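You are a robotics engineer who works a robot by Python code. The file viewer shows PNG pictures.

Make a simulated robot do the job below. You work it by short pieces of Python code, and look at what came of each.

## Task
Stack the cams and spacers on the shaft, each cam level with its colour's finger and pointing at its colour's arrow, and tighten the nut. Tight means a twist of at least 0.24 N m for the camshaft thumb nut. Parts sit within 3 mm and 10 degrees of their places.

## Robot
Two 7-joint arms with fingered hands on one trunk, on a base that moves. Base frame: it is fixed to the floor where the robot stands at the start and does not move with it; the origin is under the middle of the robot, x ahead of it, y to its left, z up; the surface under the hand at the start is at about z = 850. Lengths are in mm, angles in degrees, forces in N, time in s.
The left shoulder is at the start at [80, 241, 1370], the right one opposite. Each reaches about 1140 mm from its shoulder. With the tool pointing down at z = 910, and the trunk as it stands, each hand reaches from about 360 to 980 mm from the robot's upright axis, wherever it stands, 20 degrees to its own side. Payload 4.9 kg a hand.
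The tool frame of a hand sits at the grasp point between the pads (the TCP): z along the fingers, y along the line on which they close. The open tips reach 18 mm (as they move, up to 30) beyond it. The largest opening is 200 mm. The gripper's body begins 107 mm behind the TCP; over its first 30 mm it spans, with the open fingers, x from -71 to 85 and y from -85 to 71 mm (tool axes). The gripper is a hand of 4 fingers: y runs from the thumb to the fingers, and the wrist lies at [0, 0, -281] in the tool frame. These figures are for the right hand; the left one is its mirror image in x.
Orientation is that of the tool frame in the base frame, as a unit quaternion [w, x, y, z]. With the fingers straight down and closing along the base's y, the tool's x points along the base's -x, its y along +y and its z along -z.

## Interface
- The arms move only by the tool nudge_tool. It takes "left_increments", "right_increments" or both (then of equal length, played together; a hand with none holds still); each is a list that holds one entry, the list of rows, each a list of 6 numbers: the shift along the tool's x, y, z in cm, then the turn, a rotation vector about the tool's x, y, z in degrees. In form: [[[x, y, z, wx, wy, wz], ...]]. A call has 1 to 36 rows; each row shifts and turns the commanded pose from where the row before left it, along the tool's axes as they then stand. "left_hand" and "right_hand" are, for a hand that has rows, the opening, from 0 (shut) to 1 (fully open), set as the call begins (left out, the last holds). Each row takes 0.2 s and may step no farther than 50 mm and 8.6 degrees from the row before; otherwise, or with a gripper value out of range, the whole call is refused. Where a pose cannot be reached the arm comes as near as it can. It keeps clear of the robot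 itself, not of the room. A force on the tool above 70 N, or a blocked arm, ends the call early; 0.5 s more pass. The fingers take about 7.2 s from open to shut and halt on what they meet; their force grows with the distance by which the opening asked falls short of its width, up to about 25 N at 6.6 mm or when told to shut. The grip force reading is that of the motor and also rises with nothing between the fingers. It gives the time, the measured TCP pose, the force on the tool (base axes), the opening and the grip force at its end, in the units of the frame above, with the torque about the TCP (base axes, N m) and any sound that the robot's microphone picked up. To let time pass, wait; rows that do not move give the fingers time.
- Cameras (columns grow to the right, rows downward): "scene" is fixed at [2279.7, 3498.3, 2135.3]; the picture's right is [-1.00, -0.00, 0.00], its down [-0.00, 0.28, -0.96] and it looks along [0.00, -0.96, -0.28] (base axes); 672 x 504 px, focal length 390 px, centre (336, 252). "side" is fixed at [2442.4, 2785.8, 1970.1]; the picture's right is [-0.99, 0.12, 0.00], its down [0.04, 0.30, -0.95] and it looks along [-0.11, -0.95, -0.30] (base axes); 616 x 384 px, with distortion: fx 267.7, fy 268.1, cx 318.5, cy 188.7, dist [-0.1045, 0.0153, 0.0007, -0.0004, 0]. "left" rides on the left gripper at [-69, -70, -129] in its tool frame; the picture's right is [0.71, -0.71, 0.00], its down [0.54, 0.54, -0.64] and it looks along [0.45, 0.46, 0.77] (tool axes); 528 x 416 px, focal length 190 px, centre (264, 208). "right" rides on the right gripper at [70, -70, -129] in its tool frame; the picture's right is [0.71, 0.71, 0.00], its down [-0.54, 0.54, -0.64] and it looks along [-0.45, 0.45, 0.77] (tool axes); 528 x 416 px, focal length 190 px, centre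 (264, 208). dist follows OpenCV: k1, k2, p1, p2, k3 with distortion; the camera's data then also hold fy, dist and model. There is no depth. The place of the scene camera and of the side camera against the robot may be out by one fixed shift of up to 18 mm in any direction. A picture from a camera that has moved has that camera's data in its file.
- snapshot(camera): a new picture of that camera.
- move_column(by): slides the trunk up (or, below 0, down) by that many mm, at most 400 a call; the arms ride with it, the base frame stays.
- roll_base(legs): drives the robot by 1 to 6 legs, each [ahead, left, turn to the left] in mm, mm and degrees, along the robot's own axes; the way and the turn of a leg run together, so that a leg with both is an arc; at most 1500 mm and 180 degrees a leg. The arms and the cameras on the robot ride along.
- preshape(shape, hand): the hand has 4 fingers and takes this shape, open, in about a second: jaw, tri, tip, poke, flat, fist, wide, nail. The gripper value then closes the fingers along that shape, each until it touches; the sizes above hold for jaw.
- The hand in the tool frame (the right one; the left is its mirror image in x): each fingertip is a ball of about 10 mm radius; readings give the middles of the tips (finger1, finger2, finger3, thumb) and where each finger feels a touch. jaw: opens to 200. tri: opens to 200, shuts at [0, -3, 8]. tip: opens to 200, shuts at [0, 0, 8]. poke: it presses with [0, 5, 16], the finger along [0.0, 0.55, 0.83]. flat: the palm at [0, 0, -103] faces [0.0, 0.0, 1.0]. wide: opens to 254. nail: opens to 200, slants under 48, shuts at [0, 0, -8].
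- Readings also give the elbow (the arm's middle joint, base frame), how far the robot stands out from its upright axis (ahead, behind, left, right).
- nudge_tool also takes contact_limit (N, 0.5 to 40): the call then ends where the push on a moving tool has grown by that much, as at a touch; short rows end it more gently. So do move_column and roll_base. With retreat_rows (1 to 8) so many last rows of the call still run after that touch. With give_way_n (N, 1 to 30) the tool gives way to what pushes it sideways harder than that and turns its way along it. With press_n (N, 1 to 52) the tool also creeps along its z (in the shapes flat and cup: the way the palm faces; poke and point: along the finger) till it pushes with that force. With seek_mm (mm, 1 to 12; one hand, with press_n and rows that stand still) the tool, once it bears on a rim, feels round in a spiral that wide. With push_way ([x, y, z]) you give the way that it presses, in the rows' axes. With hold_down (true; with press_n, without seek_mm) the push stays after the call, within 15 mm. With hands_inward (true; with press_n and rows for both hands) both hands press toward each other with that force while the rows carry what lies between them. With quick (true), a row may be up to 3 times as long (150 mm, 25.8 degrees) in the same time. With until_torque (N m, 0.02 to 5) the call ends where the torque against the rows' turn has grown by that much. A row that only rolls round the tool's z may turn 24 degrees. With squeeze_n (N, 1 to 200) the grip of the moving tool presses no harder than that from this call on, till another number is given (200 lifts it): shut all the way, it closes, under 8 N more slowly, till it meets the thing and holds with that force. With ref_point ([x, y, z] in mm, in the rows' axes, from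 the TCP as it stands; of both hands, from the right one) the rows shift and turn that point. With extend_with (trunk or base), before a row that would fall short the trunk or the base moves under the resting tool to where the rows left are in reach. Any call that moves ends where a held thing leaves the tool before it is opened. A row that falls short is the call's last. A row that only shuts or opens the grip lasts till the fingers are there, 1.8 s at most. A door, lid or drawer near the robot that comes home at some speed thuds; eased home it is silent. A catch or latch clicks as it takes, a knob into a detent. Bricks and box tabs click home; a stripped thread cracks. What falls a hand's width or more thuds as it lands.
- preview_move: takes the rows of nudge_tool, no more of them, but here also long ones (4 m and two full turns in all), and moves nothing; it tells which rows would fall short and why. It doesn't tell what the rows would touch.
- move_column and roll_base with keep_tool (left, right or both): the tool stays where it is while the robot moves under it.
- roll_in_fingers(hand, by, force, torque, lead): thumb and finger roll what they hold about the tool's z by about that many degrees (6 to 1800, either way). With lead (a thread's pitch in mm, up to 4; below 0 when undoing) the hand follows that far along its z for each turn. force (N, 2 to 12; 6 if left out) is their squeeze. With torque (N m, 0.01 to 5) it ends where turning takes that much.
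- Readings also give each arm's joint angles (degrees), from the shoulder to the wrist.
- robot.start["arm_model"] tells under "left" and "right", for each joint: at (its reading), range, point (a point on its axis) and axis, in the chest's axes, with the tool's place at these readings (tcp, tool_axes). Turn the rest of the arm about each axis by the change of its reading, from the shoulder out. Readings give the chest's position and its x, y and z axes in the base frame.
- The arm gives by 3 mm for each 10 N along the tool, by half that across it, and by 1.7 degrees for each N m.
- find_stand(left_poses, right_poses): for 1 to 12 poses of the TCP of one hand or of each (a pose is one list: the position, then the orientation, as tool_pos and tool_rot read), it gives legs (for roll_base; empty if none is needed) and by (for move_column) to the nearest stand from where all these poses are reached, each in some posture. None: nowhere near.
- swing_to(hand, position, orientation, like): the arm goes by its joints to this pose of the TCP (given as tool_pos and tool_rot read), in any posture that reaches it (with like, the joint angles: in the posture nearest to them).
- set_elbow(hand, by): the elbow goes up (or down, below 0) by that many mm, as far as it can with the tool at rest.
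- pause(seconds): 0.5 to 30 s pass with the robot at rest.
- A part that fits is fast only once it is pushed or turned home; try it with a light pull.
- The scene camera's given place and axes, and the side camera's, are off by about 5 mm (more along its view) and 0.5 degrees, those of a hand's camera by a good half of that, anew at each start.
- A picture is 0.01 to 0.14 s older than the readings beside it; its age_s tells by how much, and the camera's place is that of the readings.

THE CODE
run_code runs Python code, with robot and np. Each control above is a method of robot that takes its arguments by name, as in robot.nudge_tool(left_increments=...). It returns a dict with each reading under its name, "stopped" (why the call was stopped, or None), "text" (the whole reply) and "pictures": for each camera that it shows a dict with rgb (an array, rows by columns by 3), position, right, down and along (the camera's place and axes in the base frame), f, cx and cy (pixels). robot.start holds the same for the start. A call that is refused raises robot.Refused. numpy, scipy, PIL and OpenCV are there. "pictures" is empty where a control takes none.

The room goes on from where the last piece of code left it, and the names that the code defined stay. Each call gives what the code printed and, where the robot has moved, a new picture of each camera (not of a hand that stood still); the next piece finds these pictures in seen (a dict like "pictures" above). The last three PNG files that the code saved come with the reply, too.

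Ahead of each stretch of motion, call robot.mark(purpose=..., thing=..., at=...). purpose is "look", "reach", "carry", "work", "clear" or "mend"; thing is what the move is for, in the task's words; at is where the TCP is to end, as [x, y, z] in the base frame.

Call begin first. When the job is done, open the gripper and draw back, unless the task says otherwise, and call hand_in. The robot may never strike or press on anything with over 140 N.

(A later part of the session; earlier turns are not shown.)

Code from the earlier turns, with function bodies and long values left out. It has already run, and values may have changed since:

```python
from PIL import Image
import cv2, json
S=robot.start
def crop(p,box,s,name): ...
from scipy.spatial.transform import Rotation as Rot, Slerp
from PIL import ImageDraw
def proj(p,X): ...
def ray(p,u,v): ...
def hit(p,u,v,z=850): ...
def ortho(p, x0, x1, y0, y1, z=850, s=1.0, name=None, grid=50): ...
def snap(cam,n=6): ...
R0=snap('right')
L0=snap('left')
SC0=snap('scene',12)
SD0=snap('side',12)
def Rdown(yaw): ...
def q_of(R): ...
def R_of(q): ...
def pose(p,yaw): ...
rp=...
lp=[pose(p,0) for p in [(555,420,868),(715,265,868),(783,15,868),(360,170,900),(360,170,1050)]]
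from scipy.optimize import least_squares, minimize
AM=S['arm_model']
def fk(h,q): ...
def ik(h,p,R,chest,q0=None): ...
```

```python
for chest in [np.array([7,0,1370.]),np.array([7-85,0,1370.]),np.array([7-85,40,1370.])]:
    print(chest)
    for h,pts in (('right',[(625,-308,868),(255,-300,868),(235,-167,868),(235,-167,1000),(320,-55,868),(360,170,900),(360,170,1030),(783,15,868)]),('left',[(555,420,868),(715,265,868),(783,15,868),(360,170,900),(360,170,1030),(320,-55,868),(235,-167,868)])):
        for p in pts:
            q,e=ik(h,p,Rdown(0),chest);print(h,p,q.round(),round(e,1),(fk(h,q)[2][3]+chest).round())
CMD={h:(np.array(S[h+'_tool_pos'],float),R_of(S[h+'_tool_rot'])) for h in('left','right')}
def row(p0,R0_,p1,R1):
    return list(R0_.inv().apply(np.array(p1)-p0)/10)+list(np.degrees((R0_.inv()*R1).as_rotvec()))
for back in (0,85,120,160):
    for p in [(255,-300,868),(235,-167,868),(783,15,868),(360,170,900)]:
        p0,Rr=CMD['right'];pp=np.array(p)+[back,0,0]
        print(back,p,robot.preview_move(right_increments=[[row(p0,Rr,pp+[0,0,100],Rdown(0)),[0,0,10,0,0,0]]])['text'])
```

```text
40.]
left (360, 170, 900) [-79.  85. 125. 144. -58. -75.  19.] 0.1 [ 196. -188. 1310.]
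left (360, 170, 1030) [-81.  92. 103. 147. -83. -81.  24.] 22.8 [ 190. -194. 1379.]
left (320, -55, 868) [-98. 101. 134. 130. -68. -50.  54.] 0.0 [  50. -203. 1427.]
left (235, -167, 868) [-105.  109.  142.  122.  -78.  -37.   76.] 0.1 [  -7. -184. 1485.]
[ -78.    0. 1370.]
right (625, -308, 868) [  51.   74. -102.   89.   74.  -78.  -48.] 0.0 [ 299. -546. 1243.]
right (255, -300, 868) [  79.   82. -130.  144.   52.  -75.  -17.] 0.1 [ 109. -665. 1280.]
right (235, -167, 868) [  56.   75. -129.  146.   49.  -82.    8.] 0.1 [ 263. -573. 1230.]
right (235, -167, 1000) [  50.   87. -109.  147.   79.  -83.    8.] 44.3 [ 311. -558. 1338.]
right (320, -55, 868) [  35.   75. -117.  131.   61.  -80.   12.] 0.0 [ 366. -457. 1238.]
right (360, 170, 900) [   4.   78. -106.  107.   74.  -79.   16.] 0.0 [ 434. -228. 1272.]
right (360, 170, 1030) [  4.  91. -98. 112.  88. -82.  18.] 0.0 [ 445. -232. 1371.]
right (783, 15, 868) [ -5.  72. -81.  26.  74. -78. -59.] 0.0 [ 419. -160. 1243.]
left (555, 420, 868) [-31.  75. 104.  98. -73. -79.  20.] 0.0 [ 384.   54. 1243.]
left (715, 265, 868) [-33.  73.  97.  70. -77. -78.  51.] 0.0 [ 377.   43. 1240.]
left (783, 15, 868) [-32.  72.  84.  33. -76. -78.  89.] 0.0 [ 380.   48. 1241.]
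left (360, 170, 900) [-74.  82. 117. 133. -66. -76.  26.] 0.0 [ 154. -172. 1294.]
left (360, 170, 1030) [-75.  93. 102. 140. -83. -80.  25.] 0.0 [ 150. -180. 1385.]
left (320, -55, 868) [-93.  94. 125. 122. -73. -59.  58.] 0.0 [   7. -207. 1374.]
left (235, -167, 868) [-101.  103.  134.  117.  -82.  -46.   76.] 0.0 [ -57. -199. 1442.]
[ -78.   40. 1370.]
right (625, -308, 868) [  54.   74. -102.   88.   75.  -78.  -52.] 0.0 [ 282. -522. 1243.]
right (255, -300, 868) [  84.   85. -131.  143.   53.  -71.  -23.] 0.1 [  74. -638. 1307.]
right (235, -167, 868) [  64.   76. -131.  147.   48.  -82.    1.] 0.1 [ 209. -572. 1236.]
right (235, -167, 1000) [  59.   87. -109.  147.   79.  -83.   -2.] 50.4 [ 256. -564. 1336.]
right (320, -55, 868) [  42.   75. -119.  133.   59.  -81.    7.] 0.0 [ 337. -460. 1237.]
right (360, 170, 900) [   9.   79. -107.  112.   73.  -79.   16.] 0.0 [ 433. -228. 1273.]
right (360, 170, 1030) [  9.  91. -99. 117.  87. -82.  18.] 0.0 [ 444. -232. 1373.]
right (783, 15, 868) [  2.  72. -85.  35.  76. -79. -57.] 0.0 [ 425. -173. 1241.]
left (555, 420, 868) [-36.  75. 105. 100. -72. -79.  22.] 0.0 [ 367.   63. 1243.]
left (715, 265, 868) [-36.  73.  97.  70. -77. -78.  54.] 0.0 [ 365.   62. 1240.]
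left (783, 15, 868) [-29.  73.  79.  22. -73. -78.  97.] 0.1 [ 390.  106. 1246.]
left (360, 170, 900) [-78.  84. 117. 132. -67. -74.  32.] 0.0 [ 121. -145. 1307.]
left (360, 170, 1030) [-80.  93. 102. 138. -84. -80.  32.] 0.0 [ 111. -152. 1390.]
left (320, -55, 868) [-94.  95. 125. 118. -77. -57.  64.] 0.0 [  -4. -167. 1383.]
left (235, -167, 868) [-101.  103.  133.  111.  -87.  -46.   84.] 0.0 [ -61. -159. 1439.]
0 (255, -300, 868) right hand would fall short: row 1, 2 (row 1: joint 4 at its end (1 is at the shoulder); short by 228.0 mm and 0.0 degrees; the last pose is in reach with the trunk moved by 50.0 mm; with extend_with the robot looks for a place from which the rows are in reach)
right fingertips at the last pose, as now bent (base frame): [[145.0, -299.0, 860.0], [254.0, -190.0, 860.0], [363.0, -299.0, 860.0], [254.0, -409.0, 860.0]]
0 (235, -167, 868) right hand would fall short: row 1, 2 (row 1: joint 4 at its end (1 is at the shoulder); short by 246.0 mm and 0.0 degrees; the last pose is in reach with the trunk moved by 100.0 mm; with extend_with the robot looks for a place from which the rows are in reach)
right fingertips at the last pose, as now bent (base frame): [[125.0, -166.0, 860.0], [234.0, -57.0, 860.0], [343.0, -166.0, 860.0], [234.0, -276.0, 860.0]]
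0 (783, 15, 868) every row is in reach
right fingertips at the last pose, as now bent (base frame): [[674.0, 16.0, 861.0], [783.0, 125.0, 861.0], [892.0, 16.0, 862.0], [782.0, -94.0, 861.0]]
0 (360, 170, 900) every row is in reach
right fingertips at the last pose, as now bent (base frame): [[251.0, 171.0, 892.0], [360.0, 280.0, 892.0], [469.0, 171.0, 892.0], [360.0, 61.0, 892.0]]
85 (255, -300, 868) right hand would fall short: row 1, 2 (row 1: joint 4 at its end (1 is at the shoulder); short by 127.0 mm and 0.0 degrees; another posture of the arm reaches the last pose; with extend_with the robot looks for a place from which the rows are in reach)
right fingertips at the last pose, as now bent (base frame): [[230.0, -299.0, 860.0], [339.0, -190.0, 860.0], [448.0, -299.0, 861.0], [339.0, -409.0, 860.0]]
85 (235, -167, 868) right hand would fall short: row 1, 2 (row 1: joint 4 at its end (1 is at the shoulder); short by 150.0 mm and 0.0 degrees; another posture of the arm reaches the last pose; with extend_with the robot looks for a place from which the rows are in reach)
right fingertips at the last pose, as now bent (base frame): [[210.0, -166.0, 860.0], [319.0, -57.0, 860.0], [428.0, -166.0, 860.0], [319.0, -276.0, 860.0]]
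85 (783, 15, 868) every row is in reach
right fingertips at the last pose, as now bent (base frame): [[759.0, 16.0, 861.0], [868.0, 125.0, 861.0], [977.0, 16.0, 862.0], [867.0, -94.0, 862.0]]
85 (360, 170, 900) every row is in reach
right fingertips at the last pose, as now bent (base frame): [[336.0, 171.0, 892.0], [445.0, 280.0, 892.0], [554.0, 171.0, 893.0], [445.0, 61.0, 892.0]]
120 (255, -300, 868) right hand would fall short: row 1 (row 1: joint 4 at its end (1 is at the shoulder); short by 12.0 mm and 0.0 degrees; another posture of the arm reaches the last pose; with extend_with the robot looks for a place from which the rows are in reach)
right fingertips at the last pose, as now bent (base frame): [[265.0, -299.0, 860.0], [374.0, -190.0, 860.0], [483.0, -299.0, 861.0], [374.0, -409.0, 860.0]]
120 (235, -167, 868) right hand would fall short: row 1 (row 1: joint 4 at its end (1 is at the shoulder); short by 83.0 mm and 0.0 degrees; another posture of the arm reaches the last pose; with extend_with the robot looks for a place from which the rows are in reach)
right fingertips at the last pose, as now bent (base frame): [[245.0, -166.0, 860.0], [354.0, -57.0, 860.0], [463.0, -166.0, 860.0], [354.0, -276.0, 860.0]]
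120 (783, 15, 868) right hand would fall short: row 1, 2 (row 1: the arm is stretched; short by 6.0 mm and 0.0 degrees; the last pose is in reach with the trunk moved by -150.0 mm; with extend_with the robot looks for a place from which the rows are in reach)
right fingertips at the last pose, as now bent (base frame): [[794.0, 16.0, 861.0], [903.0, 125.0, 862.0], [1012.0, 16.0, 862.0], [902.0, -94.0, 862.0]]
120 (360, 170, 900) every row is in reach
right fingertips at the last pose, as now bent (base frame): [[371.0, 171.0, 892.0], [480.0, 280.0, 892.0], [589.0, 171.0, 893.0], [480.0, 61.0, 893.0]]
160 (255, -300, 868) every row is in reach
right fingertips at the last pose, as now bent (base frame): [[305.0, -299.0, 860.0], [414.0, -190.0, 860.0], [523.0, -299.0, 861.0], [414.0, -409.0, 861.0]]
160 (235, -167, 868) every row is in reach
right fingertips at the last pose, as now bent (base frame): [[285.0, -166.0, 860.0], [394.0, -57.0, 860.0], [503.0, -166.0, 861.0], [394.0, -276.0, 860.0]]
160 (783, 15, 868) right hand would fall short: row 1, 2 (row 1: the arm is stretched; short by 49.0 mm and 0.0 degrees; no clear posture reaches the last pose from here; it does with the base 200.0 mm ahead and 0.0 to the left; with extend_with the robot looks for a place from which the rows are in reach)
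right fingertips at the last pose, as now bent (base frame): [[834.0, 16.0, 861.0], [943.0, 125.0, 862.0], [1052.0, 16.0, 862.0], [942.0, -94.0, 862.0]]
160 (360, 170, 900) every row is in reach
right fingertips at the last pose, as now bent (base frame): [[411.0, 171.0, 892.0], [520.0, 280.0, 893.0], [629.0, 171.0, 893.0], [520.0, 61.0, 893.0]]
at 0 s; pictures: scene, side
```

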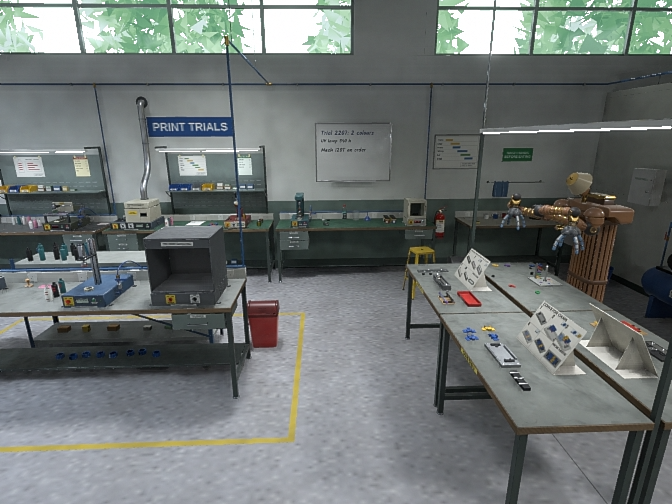

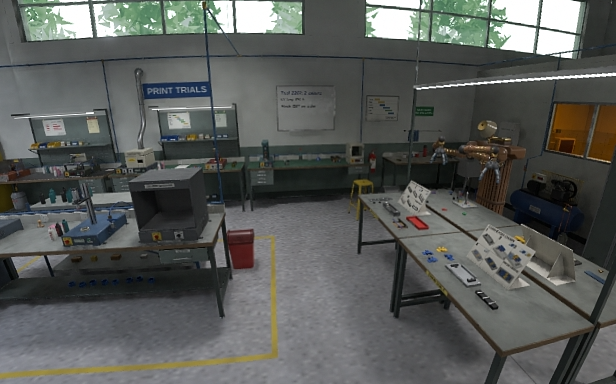

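```python
from scipy.interpolate import PchipInterpolator, CubicSpline
LAST=dict(S)
def upd(r):
    LAST.update({k:v for k,v in r.items() if k!='pictures'});return r
def cur(h): return np.array(LAST[h+'_tool_pos'],float),R_of(LAST[h+'_tool_rot'])
def yaw_of(R): 
    y=R.apply([0,1,0]);return np.degrees(np.arctan2(-y[0],y[1]))
def show(r,hs=('left','right')):
    print('t',r.get('time_s'),'stopped',r['stopped'])
    for h in hs:
        if h+'_tool_pos' in r:
            R=R_of(r[h+'_tool_rot'])
            print(h,r[h+'_tool_pos'],'yaw %.1f'%yaw_of(R),'z',R.apply([0,0,1]).round(3),'F',r[h+'_force'],'T',r[h+'_torque'],'open',r[h+'_opening'],'grip',r[h+'_finger_force'],'\n  tips',r[h+'_fingertips'],'q',r[h+'_joint angles'])
    for k in r:
        if k not in S and k!='text': print('  ',k,r[k])
robot.mark(purpose='reach',thing='stand for the shaft and the parts',at=[438,-238,1292])
r=upd(robot.roll_base(legs=[[-100,0,0]]));print(r['text'])
R1=snap('right');L1=snap('left')
ortho(R1,150,850,-450,500,s=1.4,name='a.png',grid=100)
```

```text
time_s: 1.7
left_tool_pos: [361.9, 575.3, 1293.0]
left_tool_rot: [0.0, -0.001, 1.0, -0.001]
left_force: [0.5, -0.2, 0.0]
left_torque: [-0.01, 0.03, 0.03]
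left_opening: 199.8
left_finger_force: 0.0
left_shape: jaw
left_fingertips: [[-110.7, 0.5, 8.0], [0.7, 110.6, 7.9], [109.7, 0.2, 8.7], [-0.2, -109.9, 9.2]]
left_joint angles: [-15.2, 106.7, 74.6, 113.1, -111.4, -96.9, -11.5]
left_elbow: [400.4, 168.6, 1510.0]
right_tool_pos: [438.2, -237.3, 1292.7]
right_tool_rot: [-0.001, -0.001, 1.0, 0.0]
right_force: [0.3, -0.3, -0.3]
right_torque: [-0.01, 0.02, -0.02]
right_opening: 199.7
right_finger_force: 0.0
right_shape: jaw
right_fingertips: [[109.2, -0.1, 8.2], [-0.2, 109.3, 8.1], [-108.1, 0.1, 8.9], [-0.3, -110.2, 7.9]]
right_joint angles: [52.7, 89.7, -60.4, 120.9, 105.9, -115.2, -18.3]
right_elbow: [281.8, -574.4, 1389.0]
trunk travel left (down, up): [-388.0, 452.0]
robot x, y, heading: [-98.0, -2.3, 0.4]
stands out: [658.0, 300.0, 695.0, 661.0]
chest position: [-93.8, -0.2, 1370.6]
chest axes: [[1.0, 0.0019, -0.0029], [-0.0019, 1.0, 0.0005], [0.0029, -0.0005, 1.0]]
at 2 s; pictures: scene, right, left, side, a.png
```

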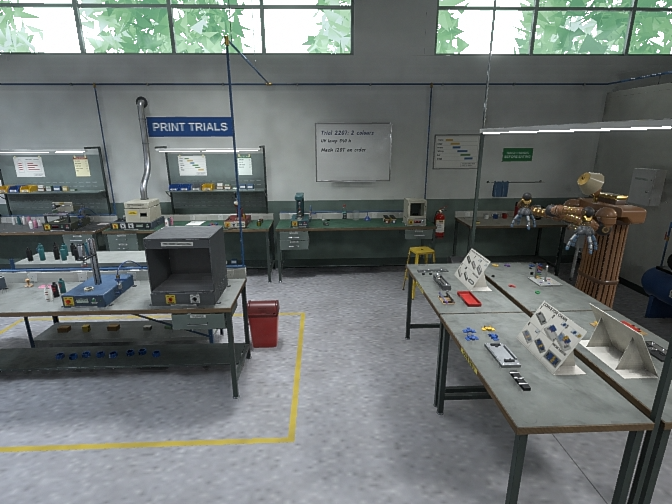

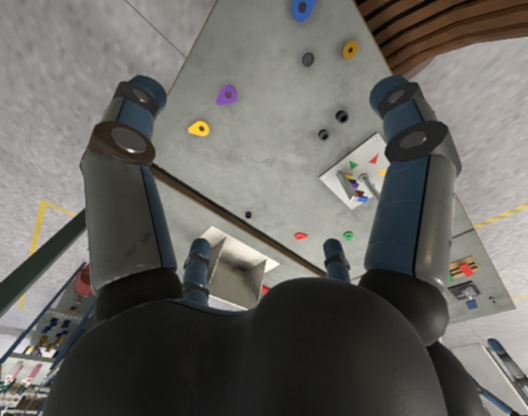

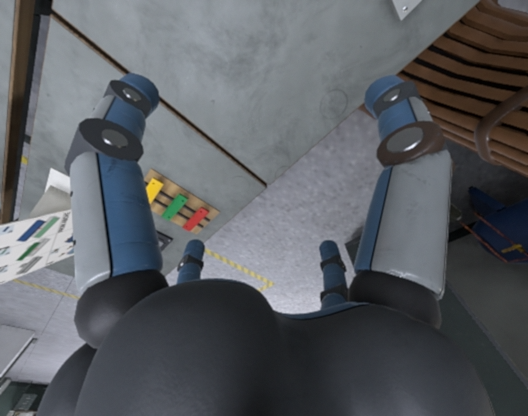

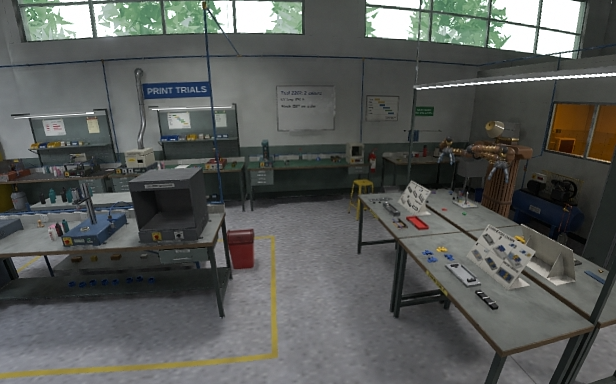

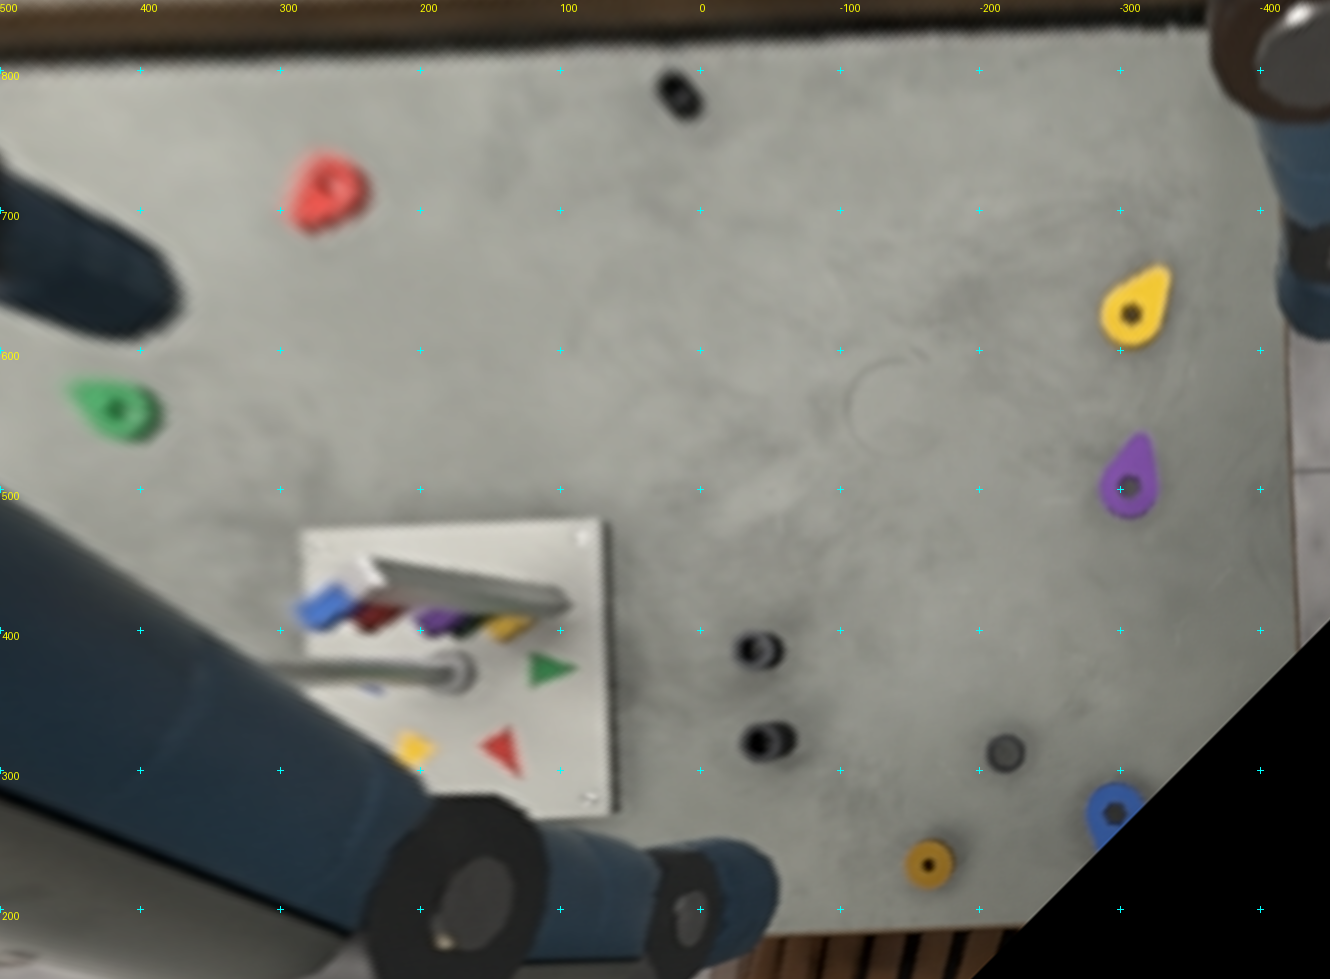

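```python
def path_poses(p0,R0_,wps,vmax=45.,wmax=8.0,n=None,ease=True):
    # wps: list of (pos,Rot); smooth path through them
    ps=np.array([p0]+[np.array(w[0],float) for w in wps]);Rs=Rot.concatenate([R0_]+[w[1] for w in wps])
    c=[max(np.linalg.norm(ps[i+1]-ps[i])/vmax,np.degrees((Rs[i].inv()*Rs[i+1]).magnitude())/wmax,1e-3) for i in range(len(wps))]
    t=np.r_[0,np.cumsum(c)]
    f=PchipInterpolator(t,ps);sl=Slerp(t,Rs)
    tt=np.linspace(0,t[-1],600);pp=f(tt);RR=sl(np.clip(tt,0,t[-1]))
    d=np.maximum(np.linalg.norm(np.diff(pp,axis=0),axis=1)/vmax,np.degrees((RR[:-1].inv()*RR[1:]).magnitude())/wmax)+1e-9
    s=np.r_[0,np.cumsum(d)];L=s[-1]
    def prof(n):
        k=np.arange(n)+.5
        return np.minimum(1,np.minimum(k,n-k)/2.0) if ease else np.ones(n)
    if n is None:
        n=1
        while prof(n).sum()<L:n+=1
    w=prof(n);ss=np.cumsum(w)/w.sum()*L
    ts=np.clip(np.interp(ss,s,tt),0,t[-1])
    return [(f(a),sl([a])[0]) for a in ts]
def rows_of(p0,R0_,poses):
    out=[]
    for p,R in poses:
        out.append([float(a) for a in row(p0,R0_,p,R)]);p0,R0_=np.array(p),R
    return out
def mkrows(h,wps,**k):
    p0,R0_=cur(h);return rows_of(p0,R0_,path_poses(p0,R0_,wps,**k))
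def prev(h,wps,**k):
    rows=mkrows(h,wps,**k);print(len(rows),'rows:',robot.preview_move(**{h+'_increments':[rows]})['text'])
def go(h,wps,hand=None,vmax=45.,wmax=8.0,n=None,ease=True,quiet=False,**kw):
    rows=mkrows(h,wps,vmax=vmax,wmax=wmax,n=n,ease=ease)
    a={h+'_increments':[rows]}
    if hand is not None:a[h+'_hand']=float(hand)
    r=upd(robot.nudge_tool(**a,**kw))
    if not quiet:show(r,(h,))
    return r
CAMT={'left':np.array([-69,-70,-129.]),'right':np.array([70,-70,-129.])}
def tilt(R,az,ang):
    # lean tool z toward azimuth az
    ax=np.array([np.sin(np.radians(az)),-np.cos(np.radians(az)),0])
    return Rot.from_rotvec(ax*np.radians(ang))*R
Rl=tilt(Rdown(90),225,22);print(Rl.apply([0,0,1]))
C=np.array([367+165+10,170+165-10,1100.]);pl=C-Rl.apply(CAMT['left']);print(pl)
prev('left',[(pl,Rl)])
```

```text
[-0.26488686 -0.26488686 -0.92718385]
[ 442.89031685  226.89031685 1017.21255665]
14 rows: every row is in reach
left fingertips at the last pose, as now bent (base frame): [[437.0, 332.0, 979.0], [335.0, 230.0, 1038.0], [445.0, 120.0, 1037.0], [547.0, 222.0, 979.0]]
at 2 s; pictures: scene, side
```

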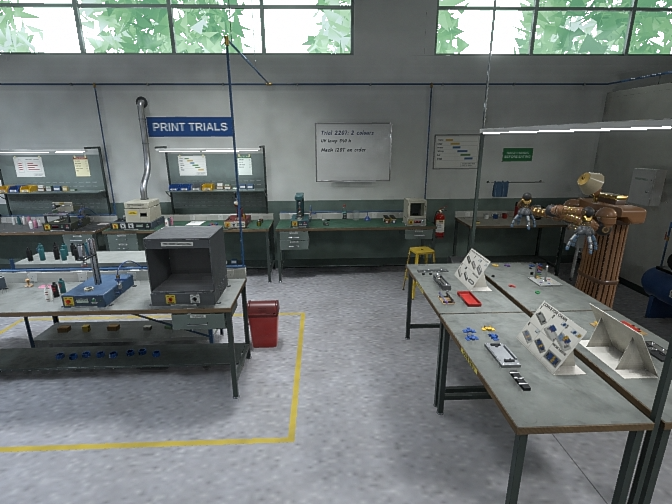

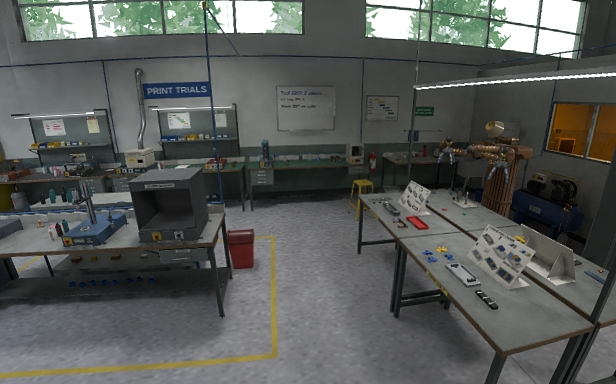

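```python
pl=pl+[5,8,3]
robot.mark(purpose='look',thing='shaft, coloured fingers and arrows',at=[float(a) for a in pl])
r=go('left',[(pl,Rl)])
L2=snap('left',10)
crop(L2,(150,60,400,260),5.5,'a.png')
ortho(L2,240,500,40,300,z=858,s=4,name='b.png',grid=50)
```

```text
t 5.7 stopped None
left [448.2, 236.6, 1018.7] yaw 87.8 z [-0.267 -0.258 -0.929] F [0.2, 0.7, 0.4] T [0.0, -0.01, 0.03] open 199.8 grip 0.1 
  tips [[-110.7, 0.5, 8.0], [0.7, 110.6, 7.9], [109.7, 0.2, 8.7], [-0.2, -109.9, 9.2]] q [-45.3, 89.4, 101.7, 112.4, -93.3, -99.4, 112.3]
   left joints allow a turn about the tool's z of [290.0, -60.0]
at 6 s; pictures: scene, left, side, a.png, b.png
```

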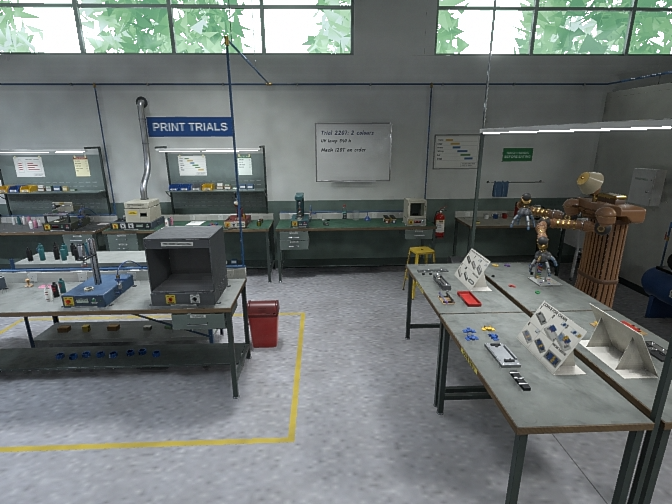

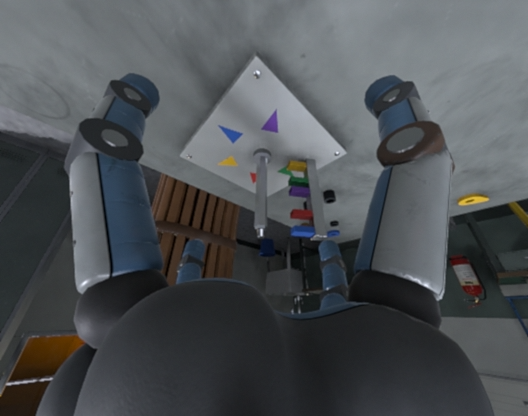

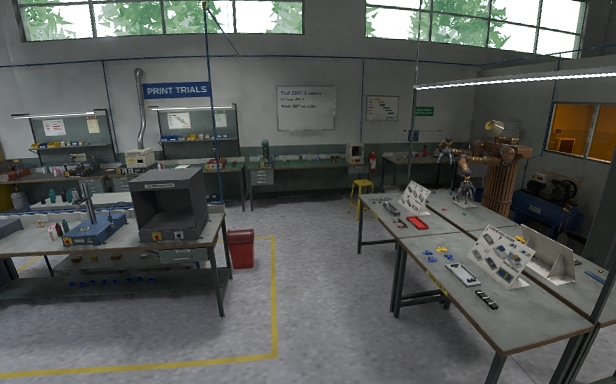

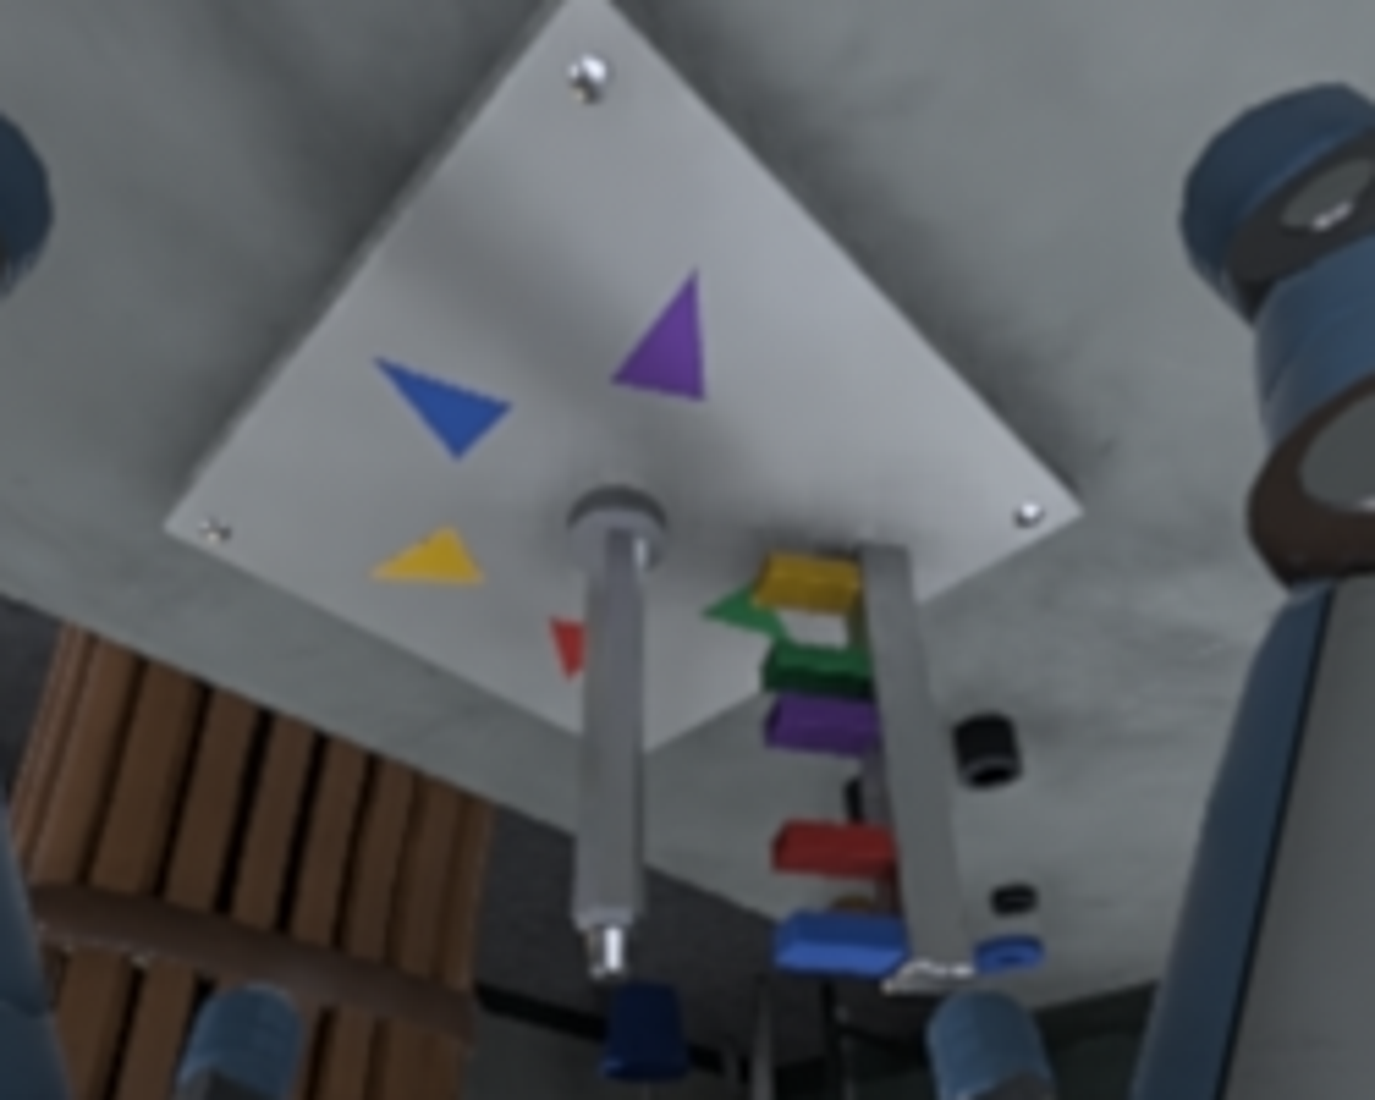

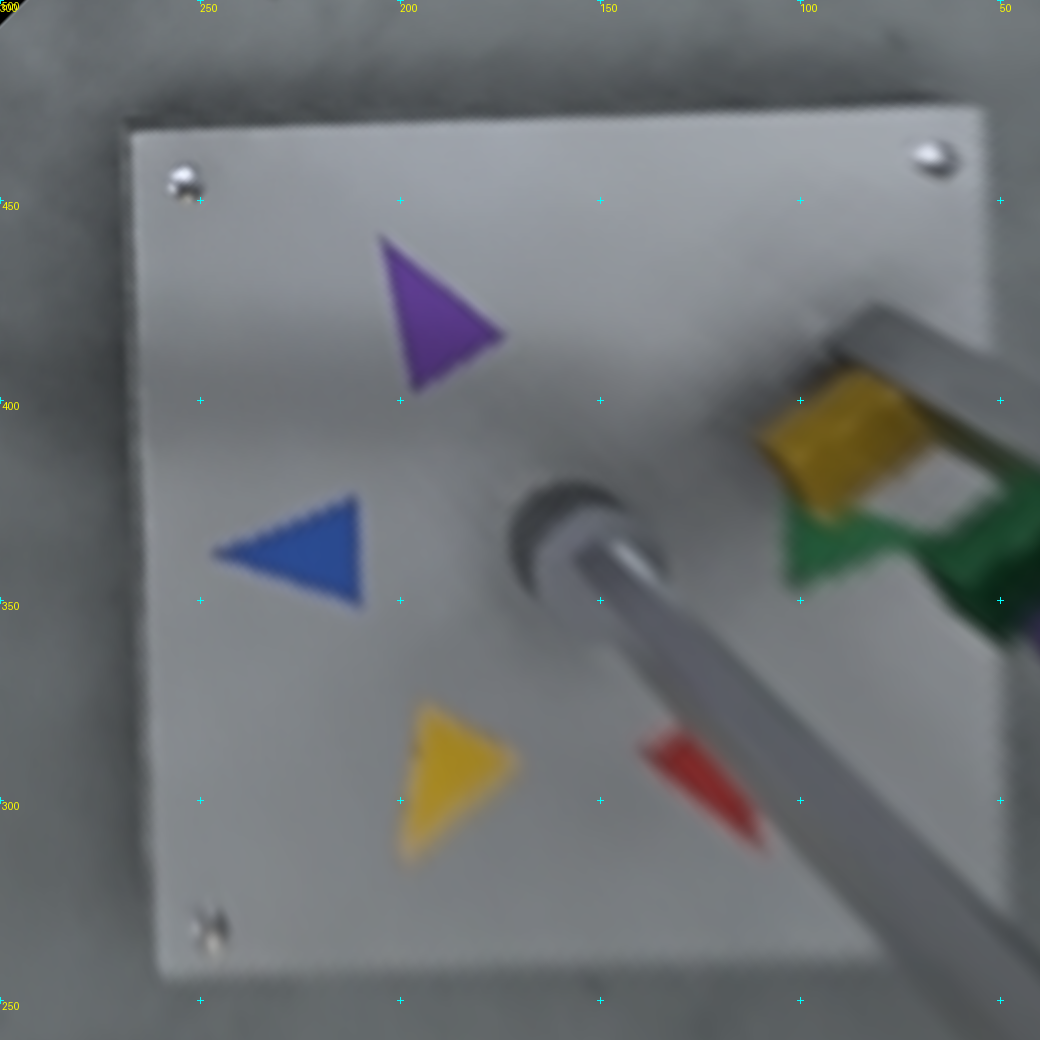

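```python
def plane(p,O,U,V,u0,u1,v0,v1,s,name=None,grid=10):
    us=u0+(np.arange(int((u1-u0)*s))+.5)/s; vs=v1-(np.arange(int((v1-v0)*s))+.5)/s
    VV,UU=np.meshgrid(vs,us,indexing='ij')
    X=np.array(O,float)+UU[...,None]*np.array(U,float)+VV[...,None]*np.array(V,float)
    uv=proj(p,X).astype(np.float32)-0.5
    o=cv2.remap(p['rgb'],uv[...,0],uv[...,1],cv2.INTER_CUBIC)
    if name:
        im=Image.fromarray(o);d=ImageDraw.Draw(im)
        for v in range(int(np.ceil(v0/grid))*grid,int(v1)+1,grid):
            d.text((2,(v1-v)*s),str(v),fill=(255,255,0))
            for u in range(int(np.ceil(u0/grid))*grid,int(u1)+1,grid):
                a,b=(u-u0)*s,(v1-v)*s
                d.line([a-2,b,a+2,b],fill=(0,255,255));d.line([a,b-2,a,b+2],fill=(0,255,255))
        for u in range(int(np.ceil(u0/grid))*grid,int(u1)+1,grid): d.text(((u-u0)*s,2),str(u),fill=(255,255,0))
        im.save(name)
    return o
def tri(obs):
    A=np.zeros((3,3));b=np.zeros(3)
    for p,(u,v) in obs:
        d=ray(p,u,v);M=np.eye(3)-np.outer(d,d);A+=M;b+=M@p['position']
    X=np.linalg.solve(A,b);return X,[ (proj(p,X)-uv).round(1) for p,uv in obs]
o2=lambda a,b:proj(L2,[500-b/4,300-a/4,858])
o1=lambda a,b:proj(R1,[850-b/1.4,500-a/1.4,850])
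l0=lambda a,b:(228+a/4,b/4)
print('blue tip',tri([(L2,o2(208,553)),(L0,l0(714,52))]))
print('yel tip',tri([(L2,o2(402,868)),(L0,l0(859,110))]))
print('corner',tri([(L2,o2(158,980)),(L0,l0(757,255))]))
print('corner2',tri([(L2,o2(984,104)),(R1,o1(603,518))]))
print('red tip',tri([(L2,o2(768,856)),(R1,o1(522,780))]))
crop(L2,(240,135,345,250),11,'a.png')
crop(R1,(305,100,400,215),11,'b.png')
```

```text
blue tip (array([358.58925863, 249.95009979, 850.98607006]), [array([-1.7, -2.6]), array([ 2.5, -1.5])])
yel tip (array([281.62053382, 203.23929335, 854.63896071]), [array([-1.9, -1.9]), array([ 3. , -2.1])])
corner (array([251.55623084, 263.41927259, 852.56960093]), [array([-1.7, -2.1]), array([ 2.4, -1.2])])
corner2 (array([476.57095267,  60.41255085, 863.78010573]), [array([ 0.5, -0.2]), array([ 0.2, -0.1])])
red tip (array([294.8093212 , 115.28276696, 865.84445527]), [array([ 0.1, -0.1]), array([ 0.1, -0. ])])
at 6 s; pictures: a.png, b.png
```

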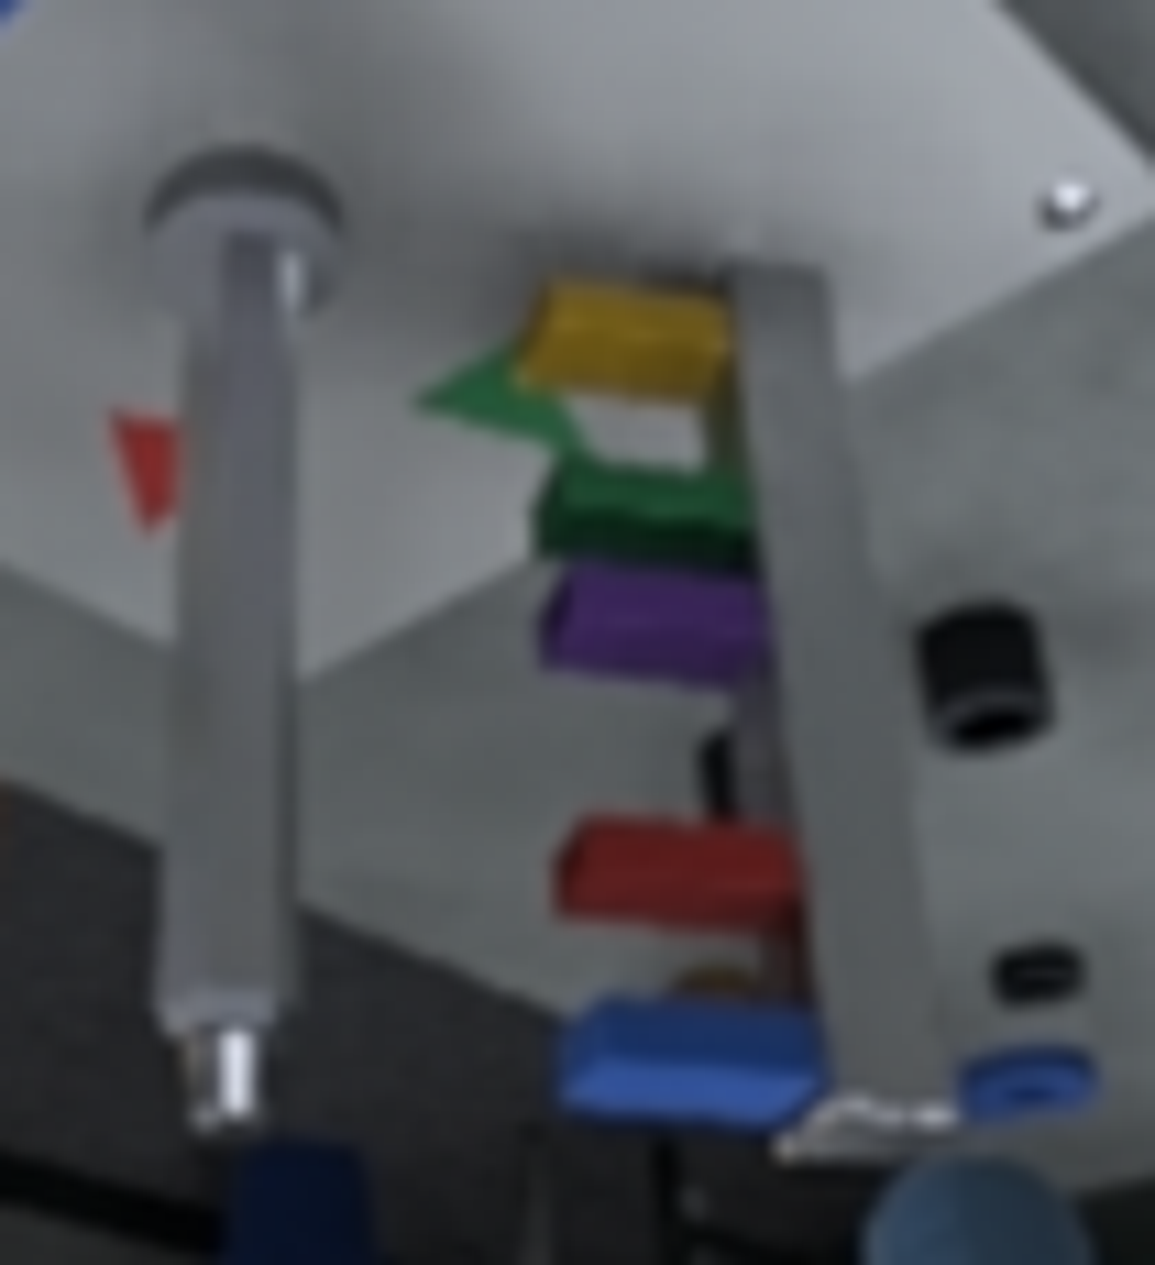

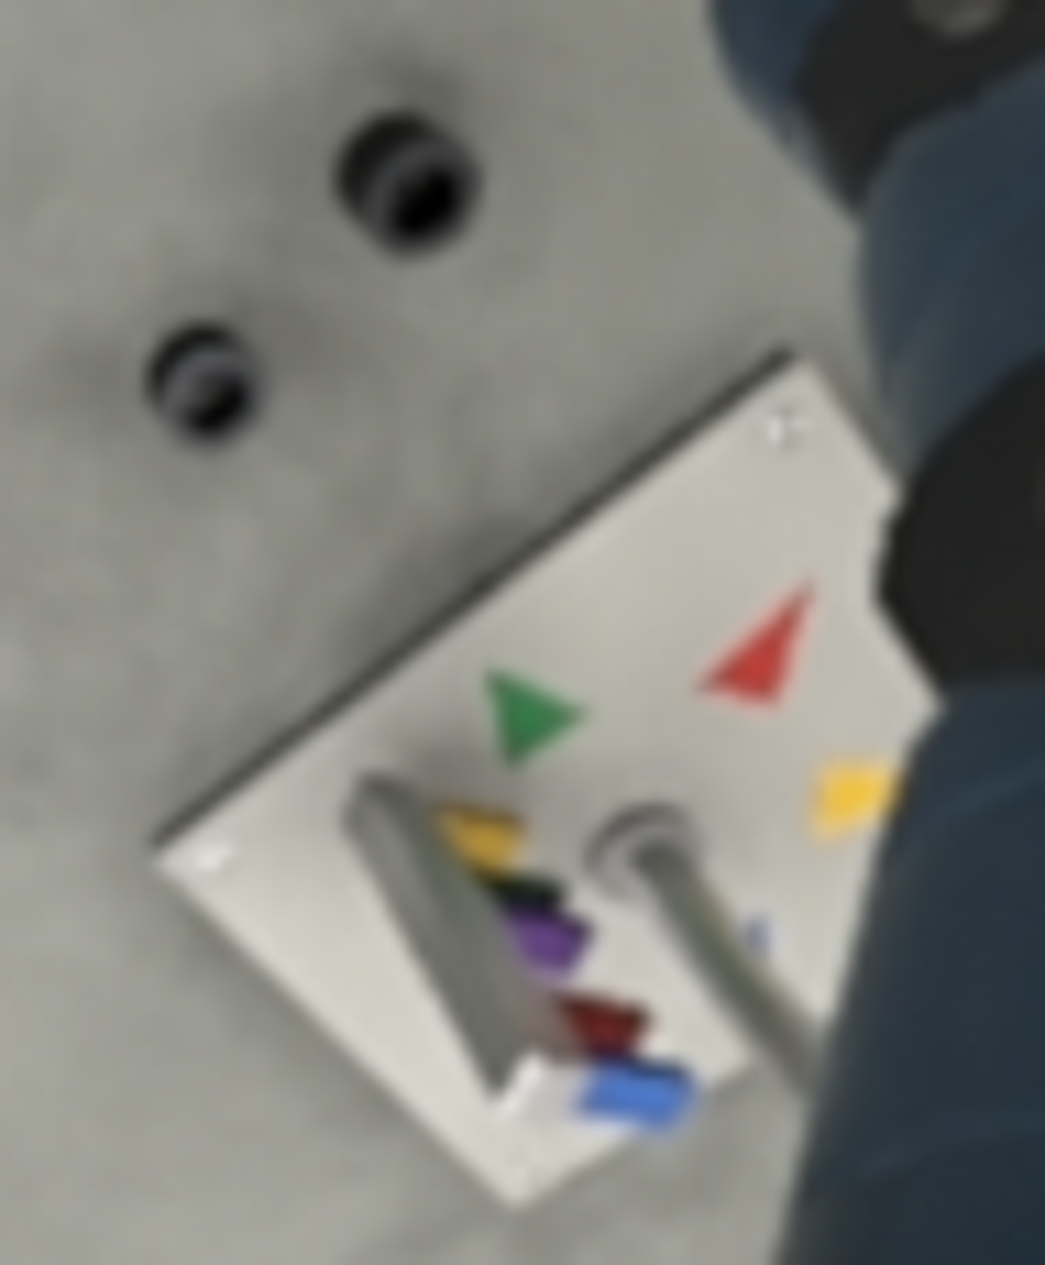

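```python
from scipy.ndimage import map_coordinates, gaussian_filter
def samp(img,uv):
    uv=np.asarray(uv);return np.stack([map_coordinates(img[...,c],[uv[...,1]-.5,uv[...,0]-.5],order=3,prefilter=False,mode='nearest') for c in range(3)],-1)
def edges(p,X,T,rng=3.,minc=6.):
    # X points, T tangents (3D). returns measured uv, normals, strength
    img=p['rgb'].astype(float)
    uv=proj(p,X);t=proj(p,X+0.2*T)-uv;t/=np.linalg.norm(t,axis=1,keepdims=True)+1e-12;n=np.stack([-t[:,1],t[:,0]],1)
    s=np.arange(-rng-1,rng+1.01,.1)
    v=samp(img,uv[:,None]+s[None,:,None]*n[:,None])
    g=np.linalg.norm(np.gradient(v,.1,axis=1),axis=2)
    g2=g.copy();g2[:,:10]=0;g2[:,-10:]=0
    k=g2.argmax(1);st=g2.max(1)
    ok=(k>11)&(k<len(s)-12)&(st>minc)&(uv[:,0]>3)&(uv[:,0]<img.shape[1]-3)&(uv[:,1]>3)&(uv[:,1]<img.shape[0]-3)
    return uv+s[k][:,None]*n,n,st,ok
def seg(a,b,n,m=.15):
    a=np.array(a,float);b=np.array(b,float);t=np.linspace(m,1-m,n)[:,None]
    return a+(b-a)*t,np.repeat([(b-a)/np.linalg.norm(b-a)],n,0)
ARW=dict(purple=30,blue=90,yellow=150,red=210,green=270)
def rz(a): return Rot.from_euler('z',a,degrees=True)
def jigpts(par,z=860):
    x,y,a,H,rt,rb,w=par;L=[]
    c=[(H,H,0),(-H,H,0),(-H,-H,0),(H,-H,0)]
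    for i in range(4):L.append(seg(c[i],c[(i+1)%4],24,.03))
    for k,an in ARW.items():
        t=rz(an).apply([(rt,0,0),(rb,w,0),(rb,-w,0)])
        for i in range(3):L.append(seg(t[i],t[(i+1)%3],7,.22))
    X=np.vstack([l[0] for l in L]);T=np.vstack([l[1] for l in L])
    return rz(a).apply(X)+[x,y,z],rz(a).apply(T)
def overlay(p,curves,box,s,name,pts=None):
    im=Image.fromarray(p['rgb']).crop(box);im=im.resize((int(im.width*s),int(im.height*s)),Image.BICUBIC);d=ImageDraw.Draw(im)
    for X in curves:
        for u,v in (proj(p,X)-box[:2])*s: d.ellipse([u-1,v-1,u+1,v+1],fill=(0,255,255))
    if pts is not None:
        for u,v in (pts-box[:2])*s: d.ellipse([u-1,v-1,u+1,v+1],fill=(255,0,255))
    im.save(name)
par=np.array([366.,158.5,1.8,106,90,53,14.5])
for it in range(4):
    X,T=jigpts(par);m,n,st,ok=edges(L2,X,T,2.5)
    f=lambda q:((proj(L2,jigpts(q)[0])-m)*n).sum(1)[ok]
    rr=least_squares(f,par,loss='cauchy',f_scale=.2);par=rr.x
print(par,np.median(abs(rr.fun)),ok.sum())
JIG=par.copy()
overlay(L2,[jigpts(par)[0]],(170,45,355,205),7,'a.png')
u=rz(par[2]-60+0).apply([1,0,0])
ortho(L2,340,460,40,190,z=991,s=7,name='b.png',grid=10)
plane(L2,[par[0],par[1],0],rz(-45).apply([1,0,0]),[0,0,1],-40,110,840,1030,6,'c.png')
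```

```text
[365.41615197 158.74144959   1.75647358 105.74162893  89.33582728
  52.56407122  13.54824928] 0.1035241256953069 185
at 6 s; pictures: a.png, b.png, c.png
```

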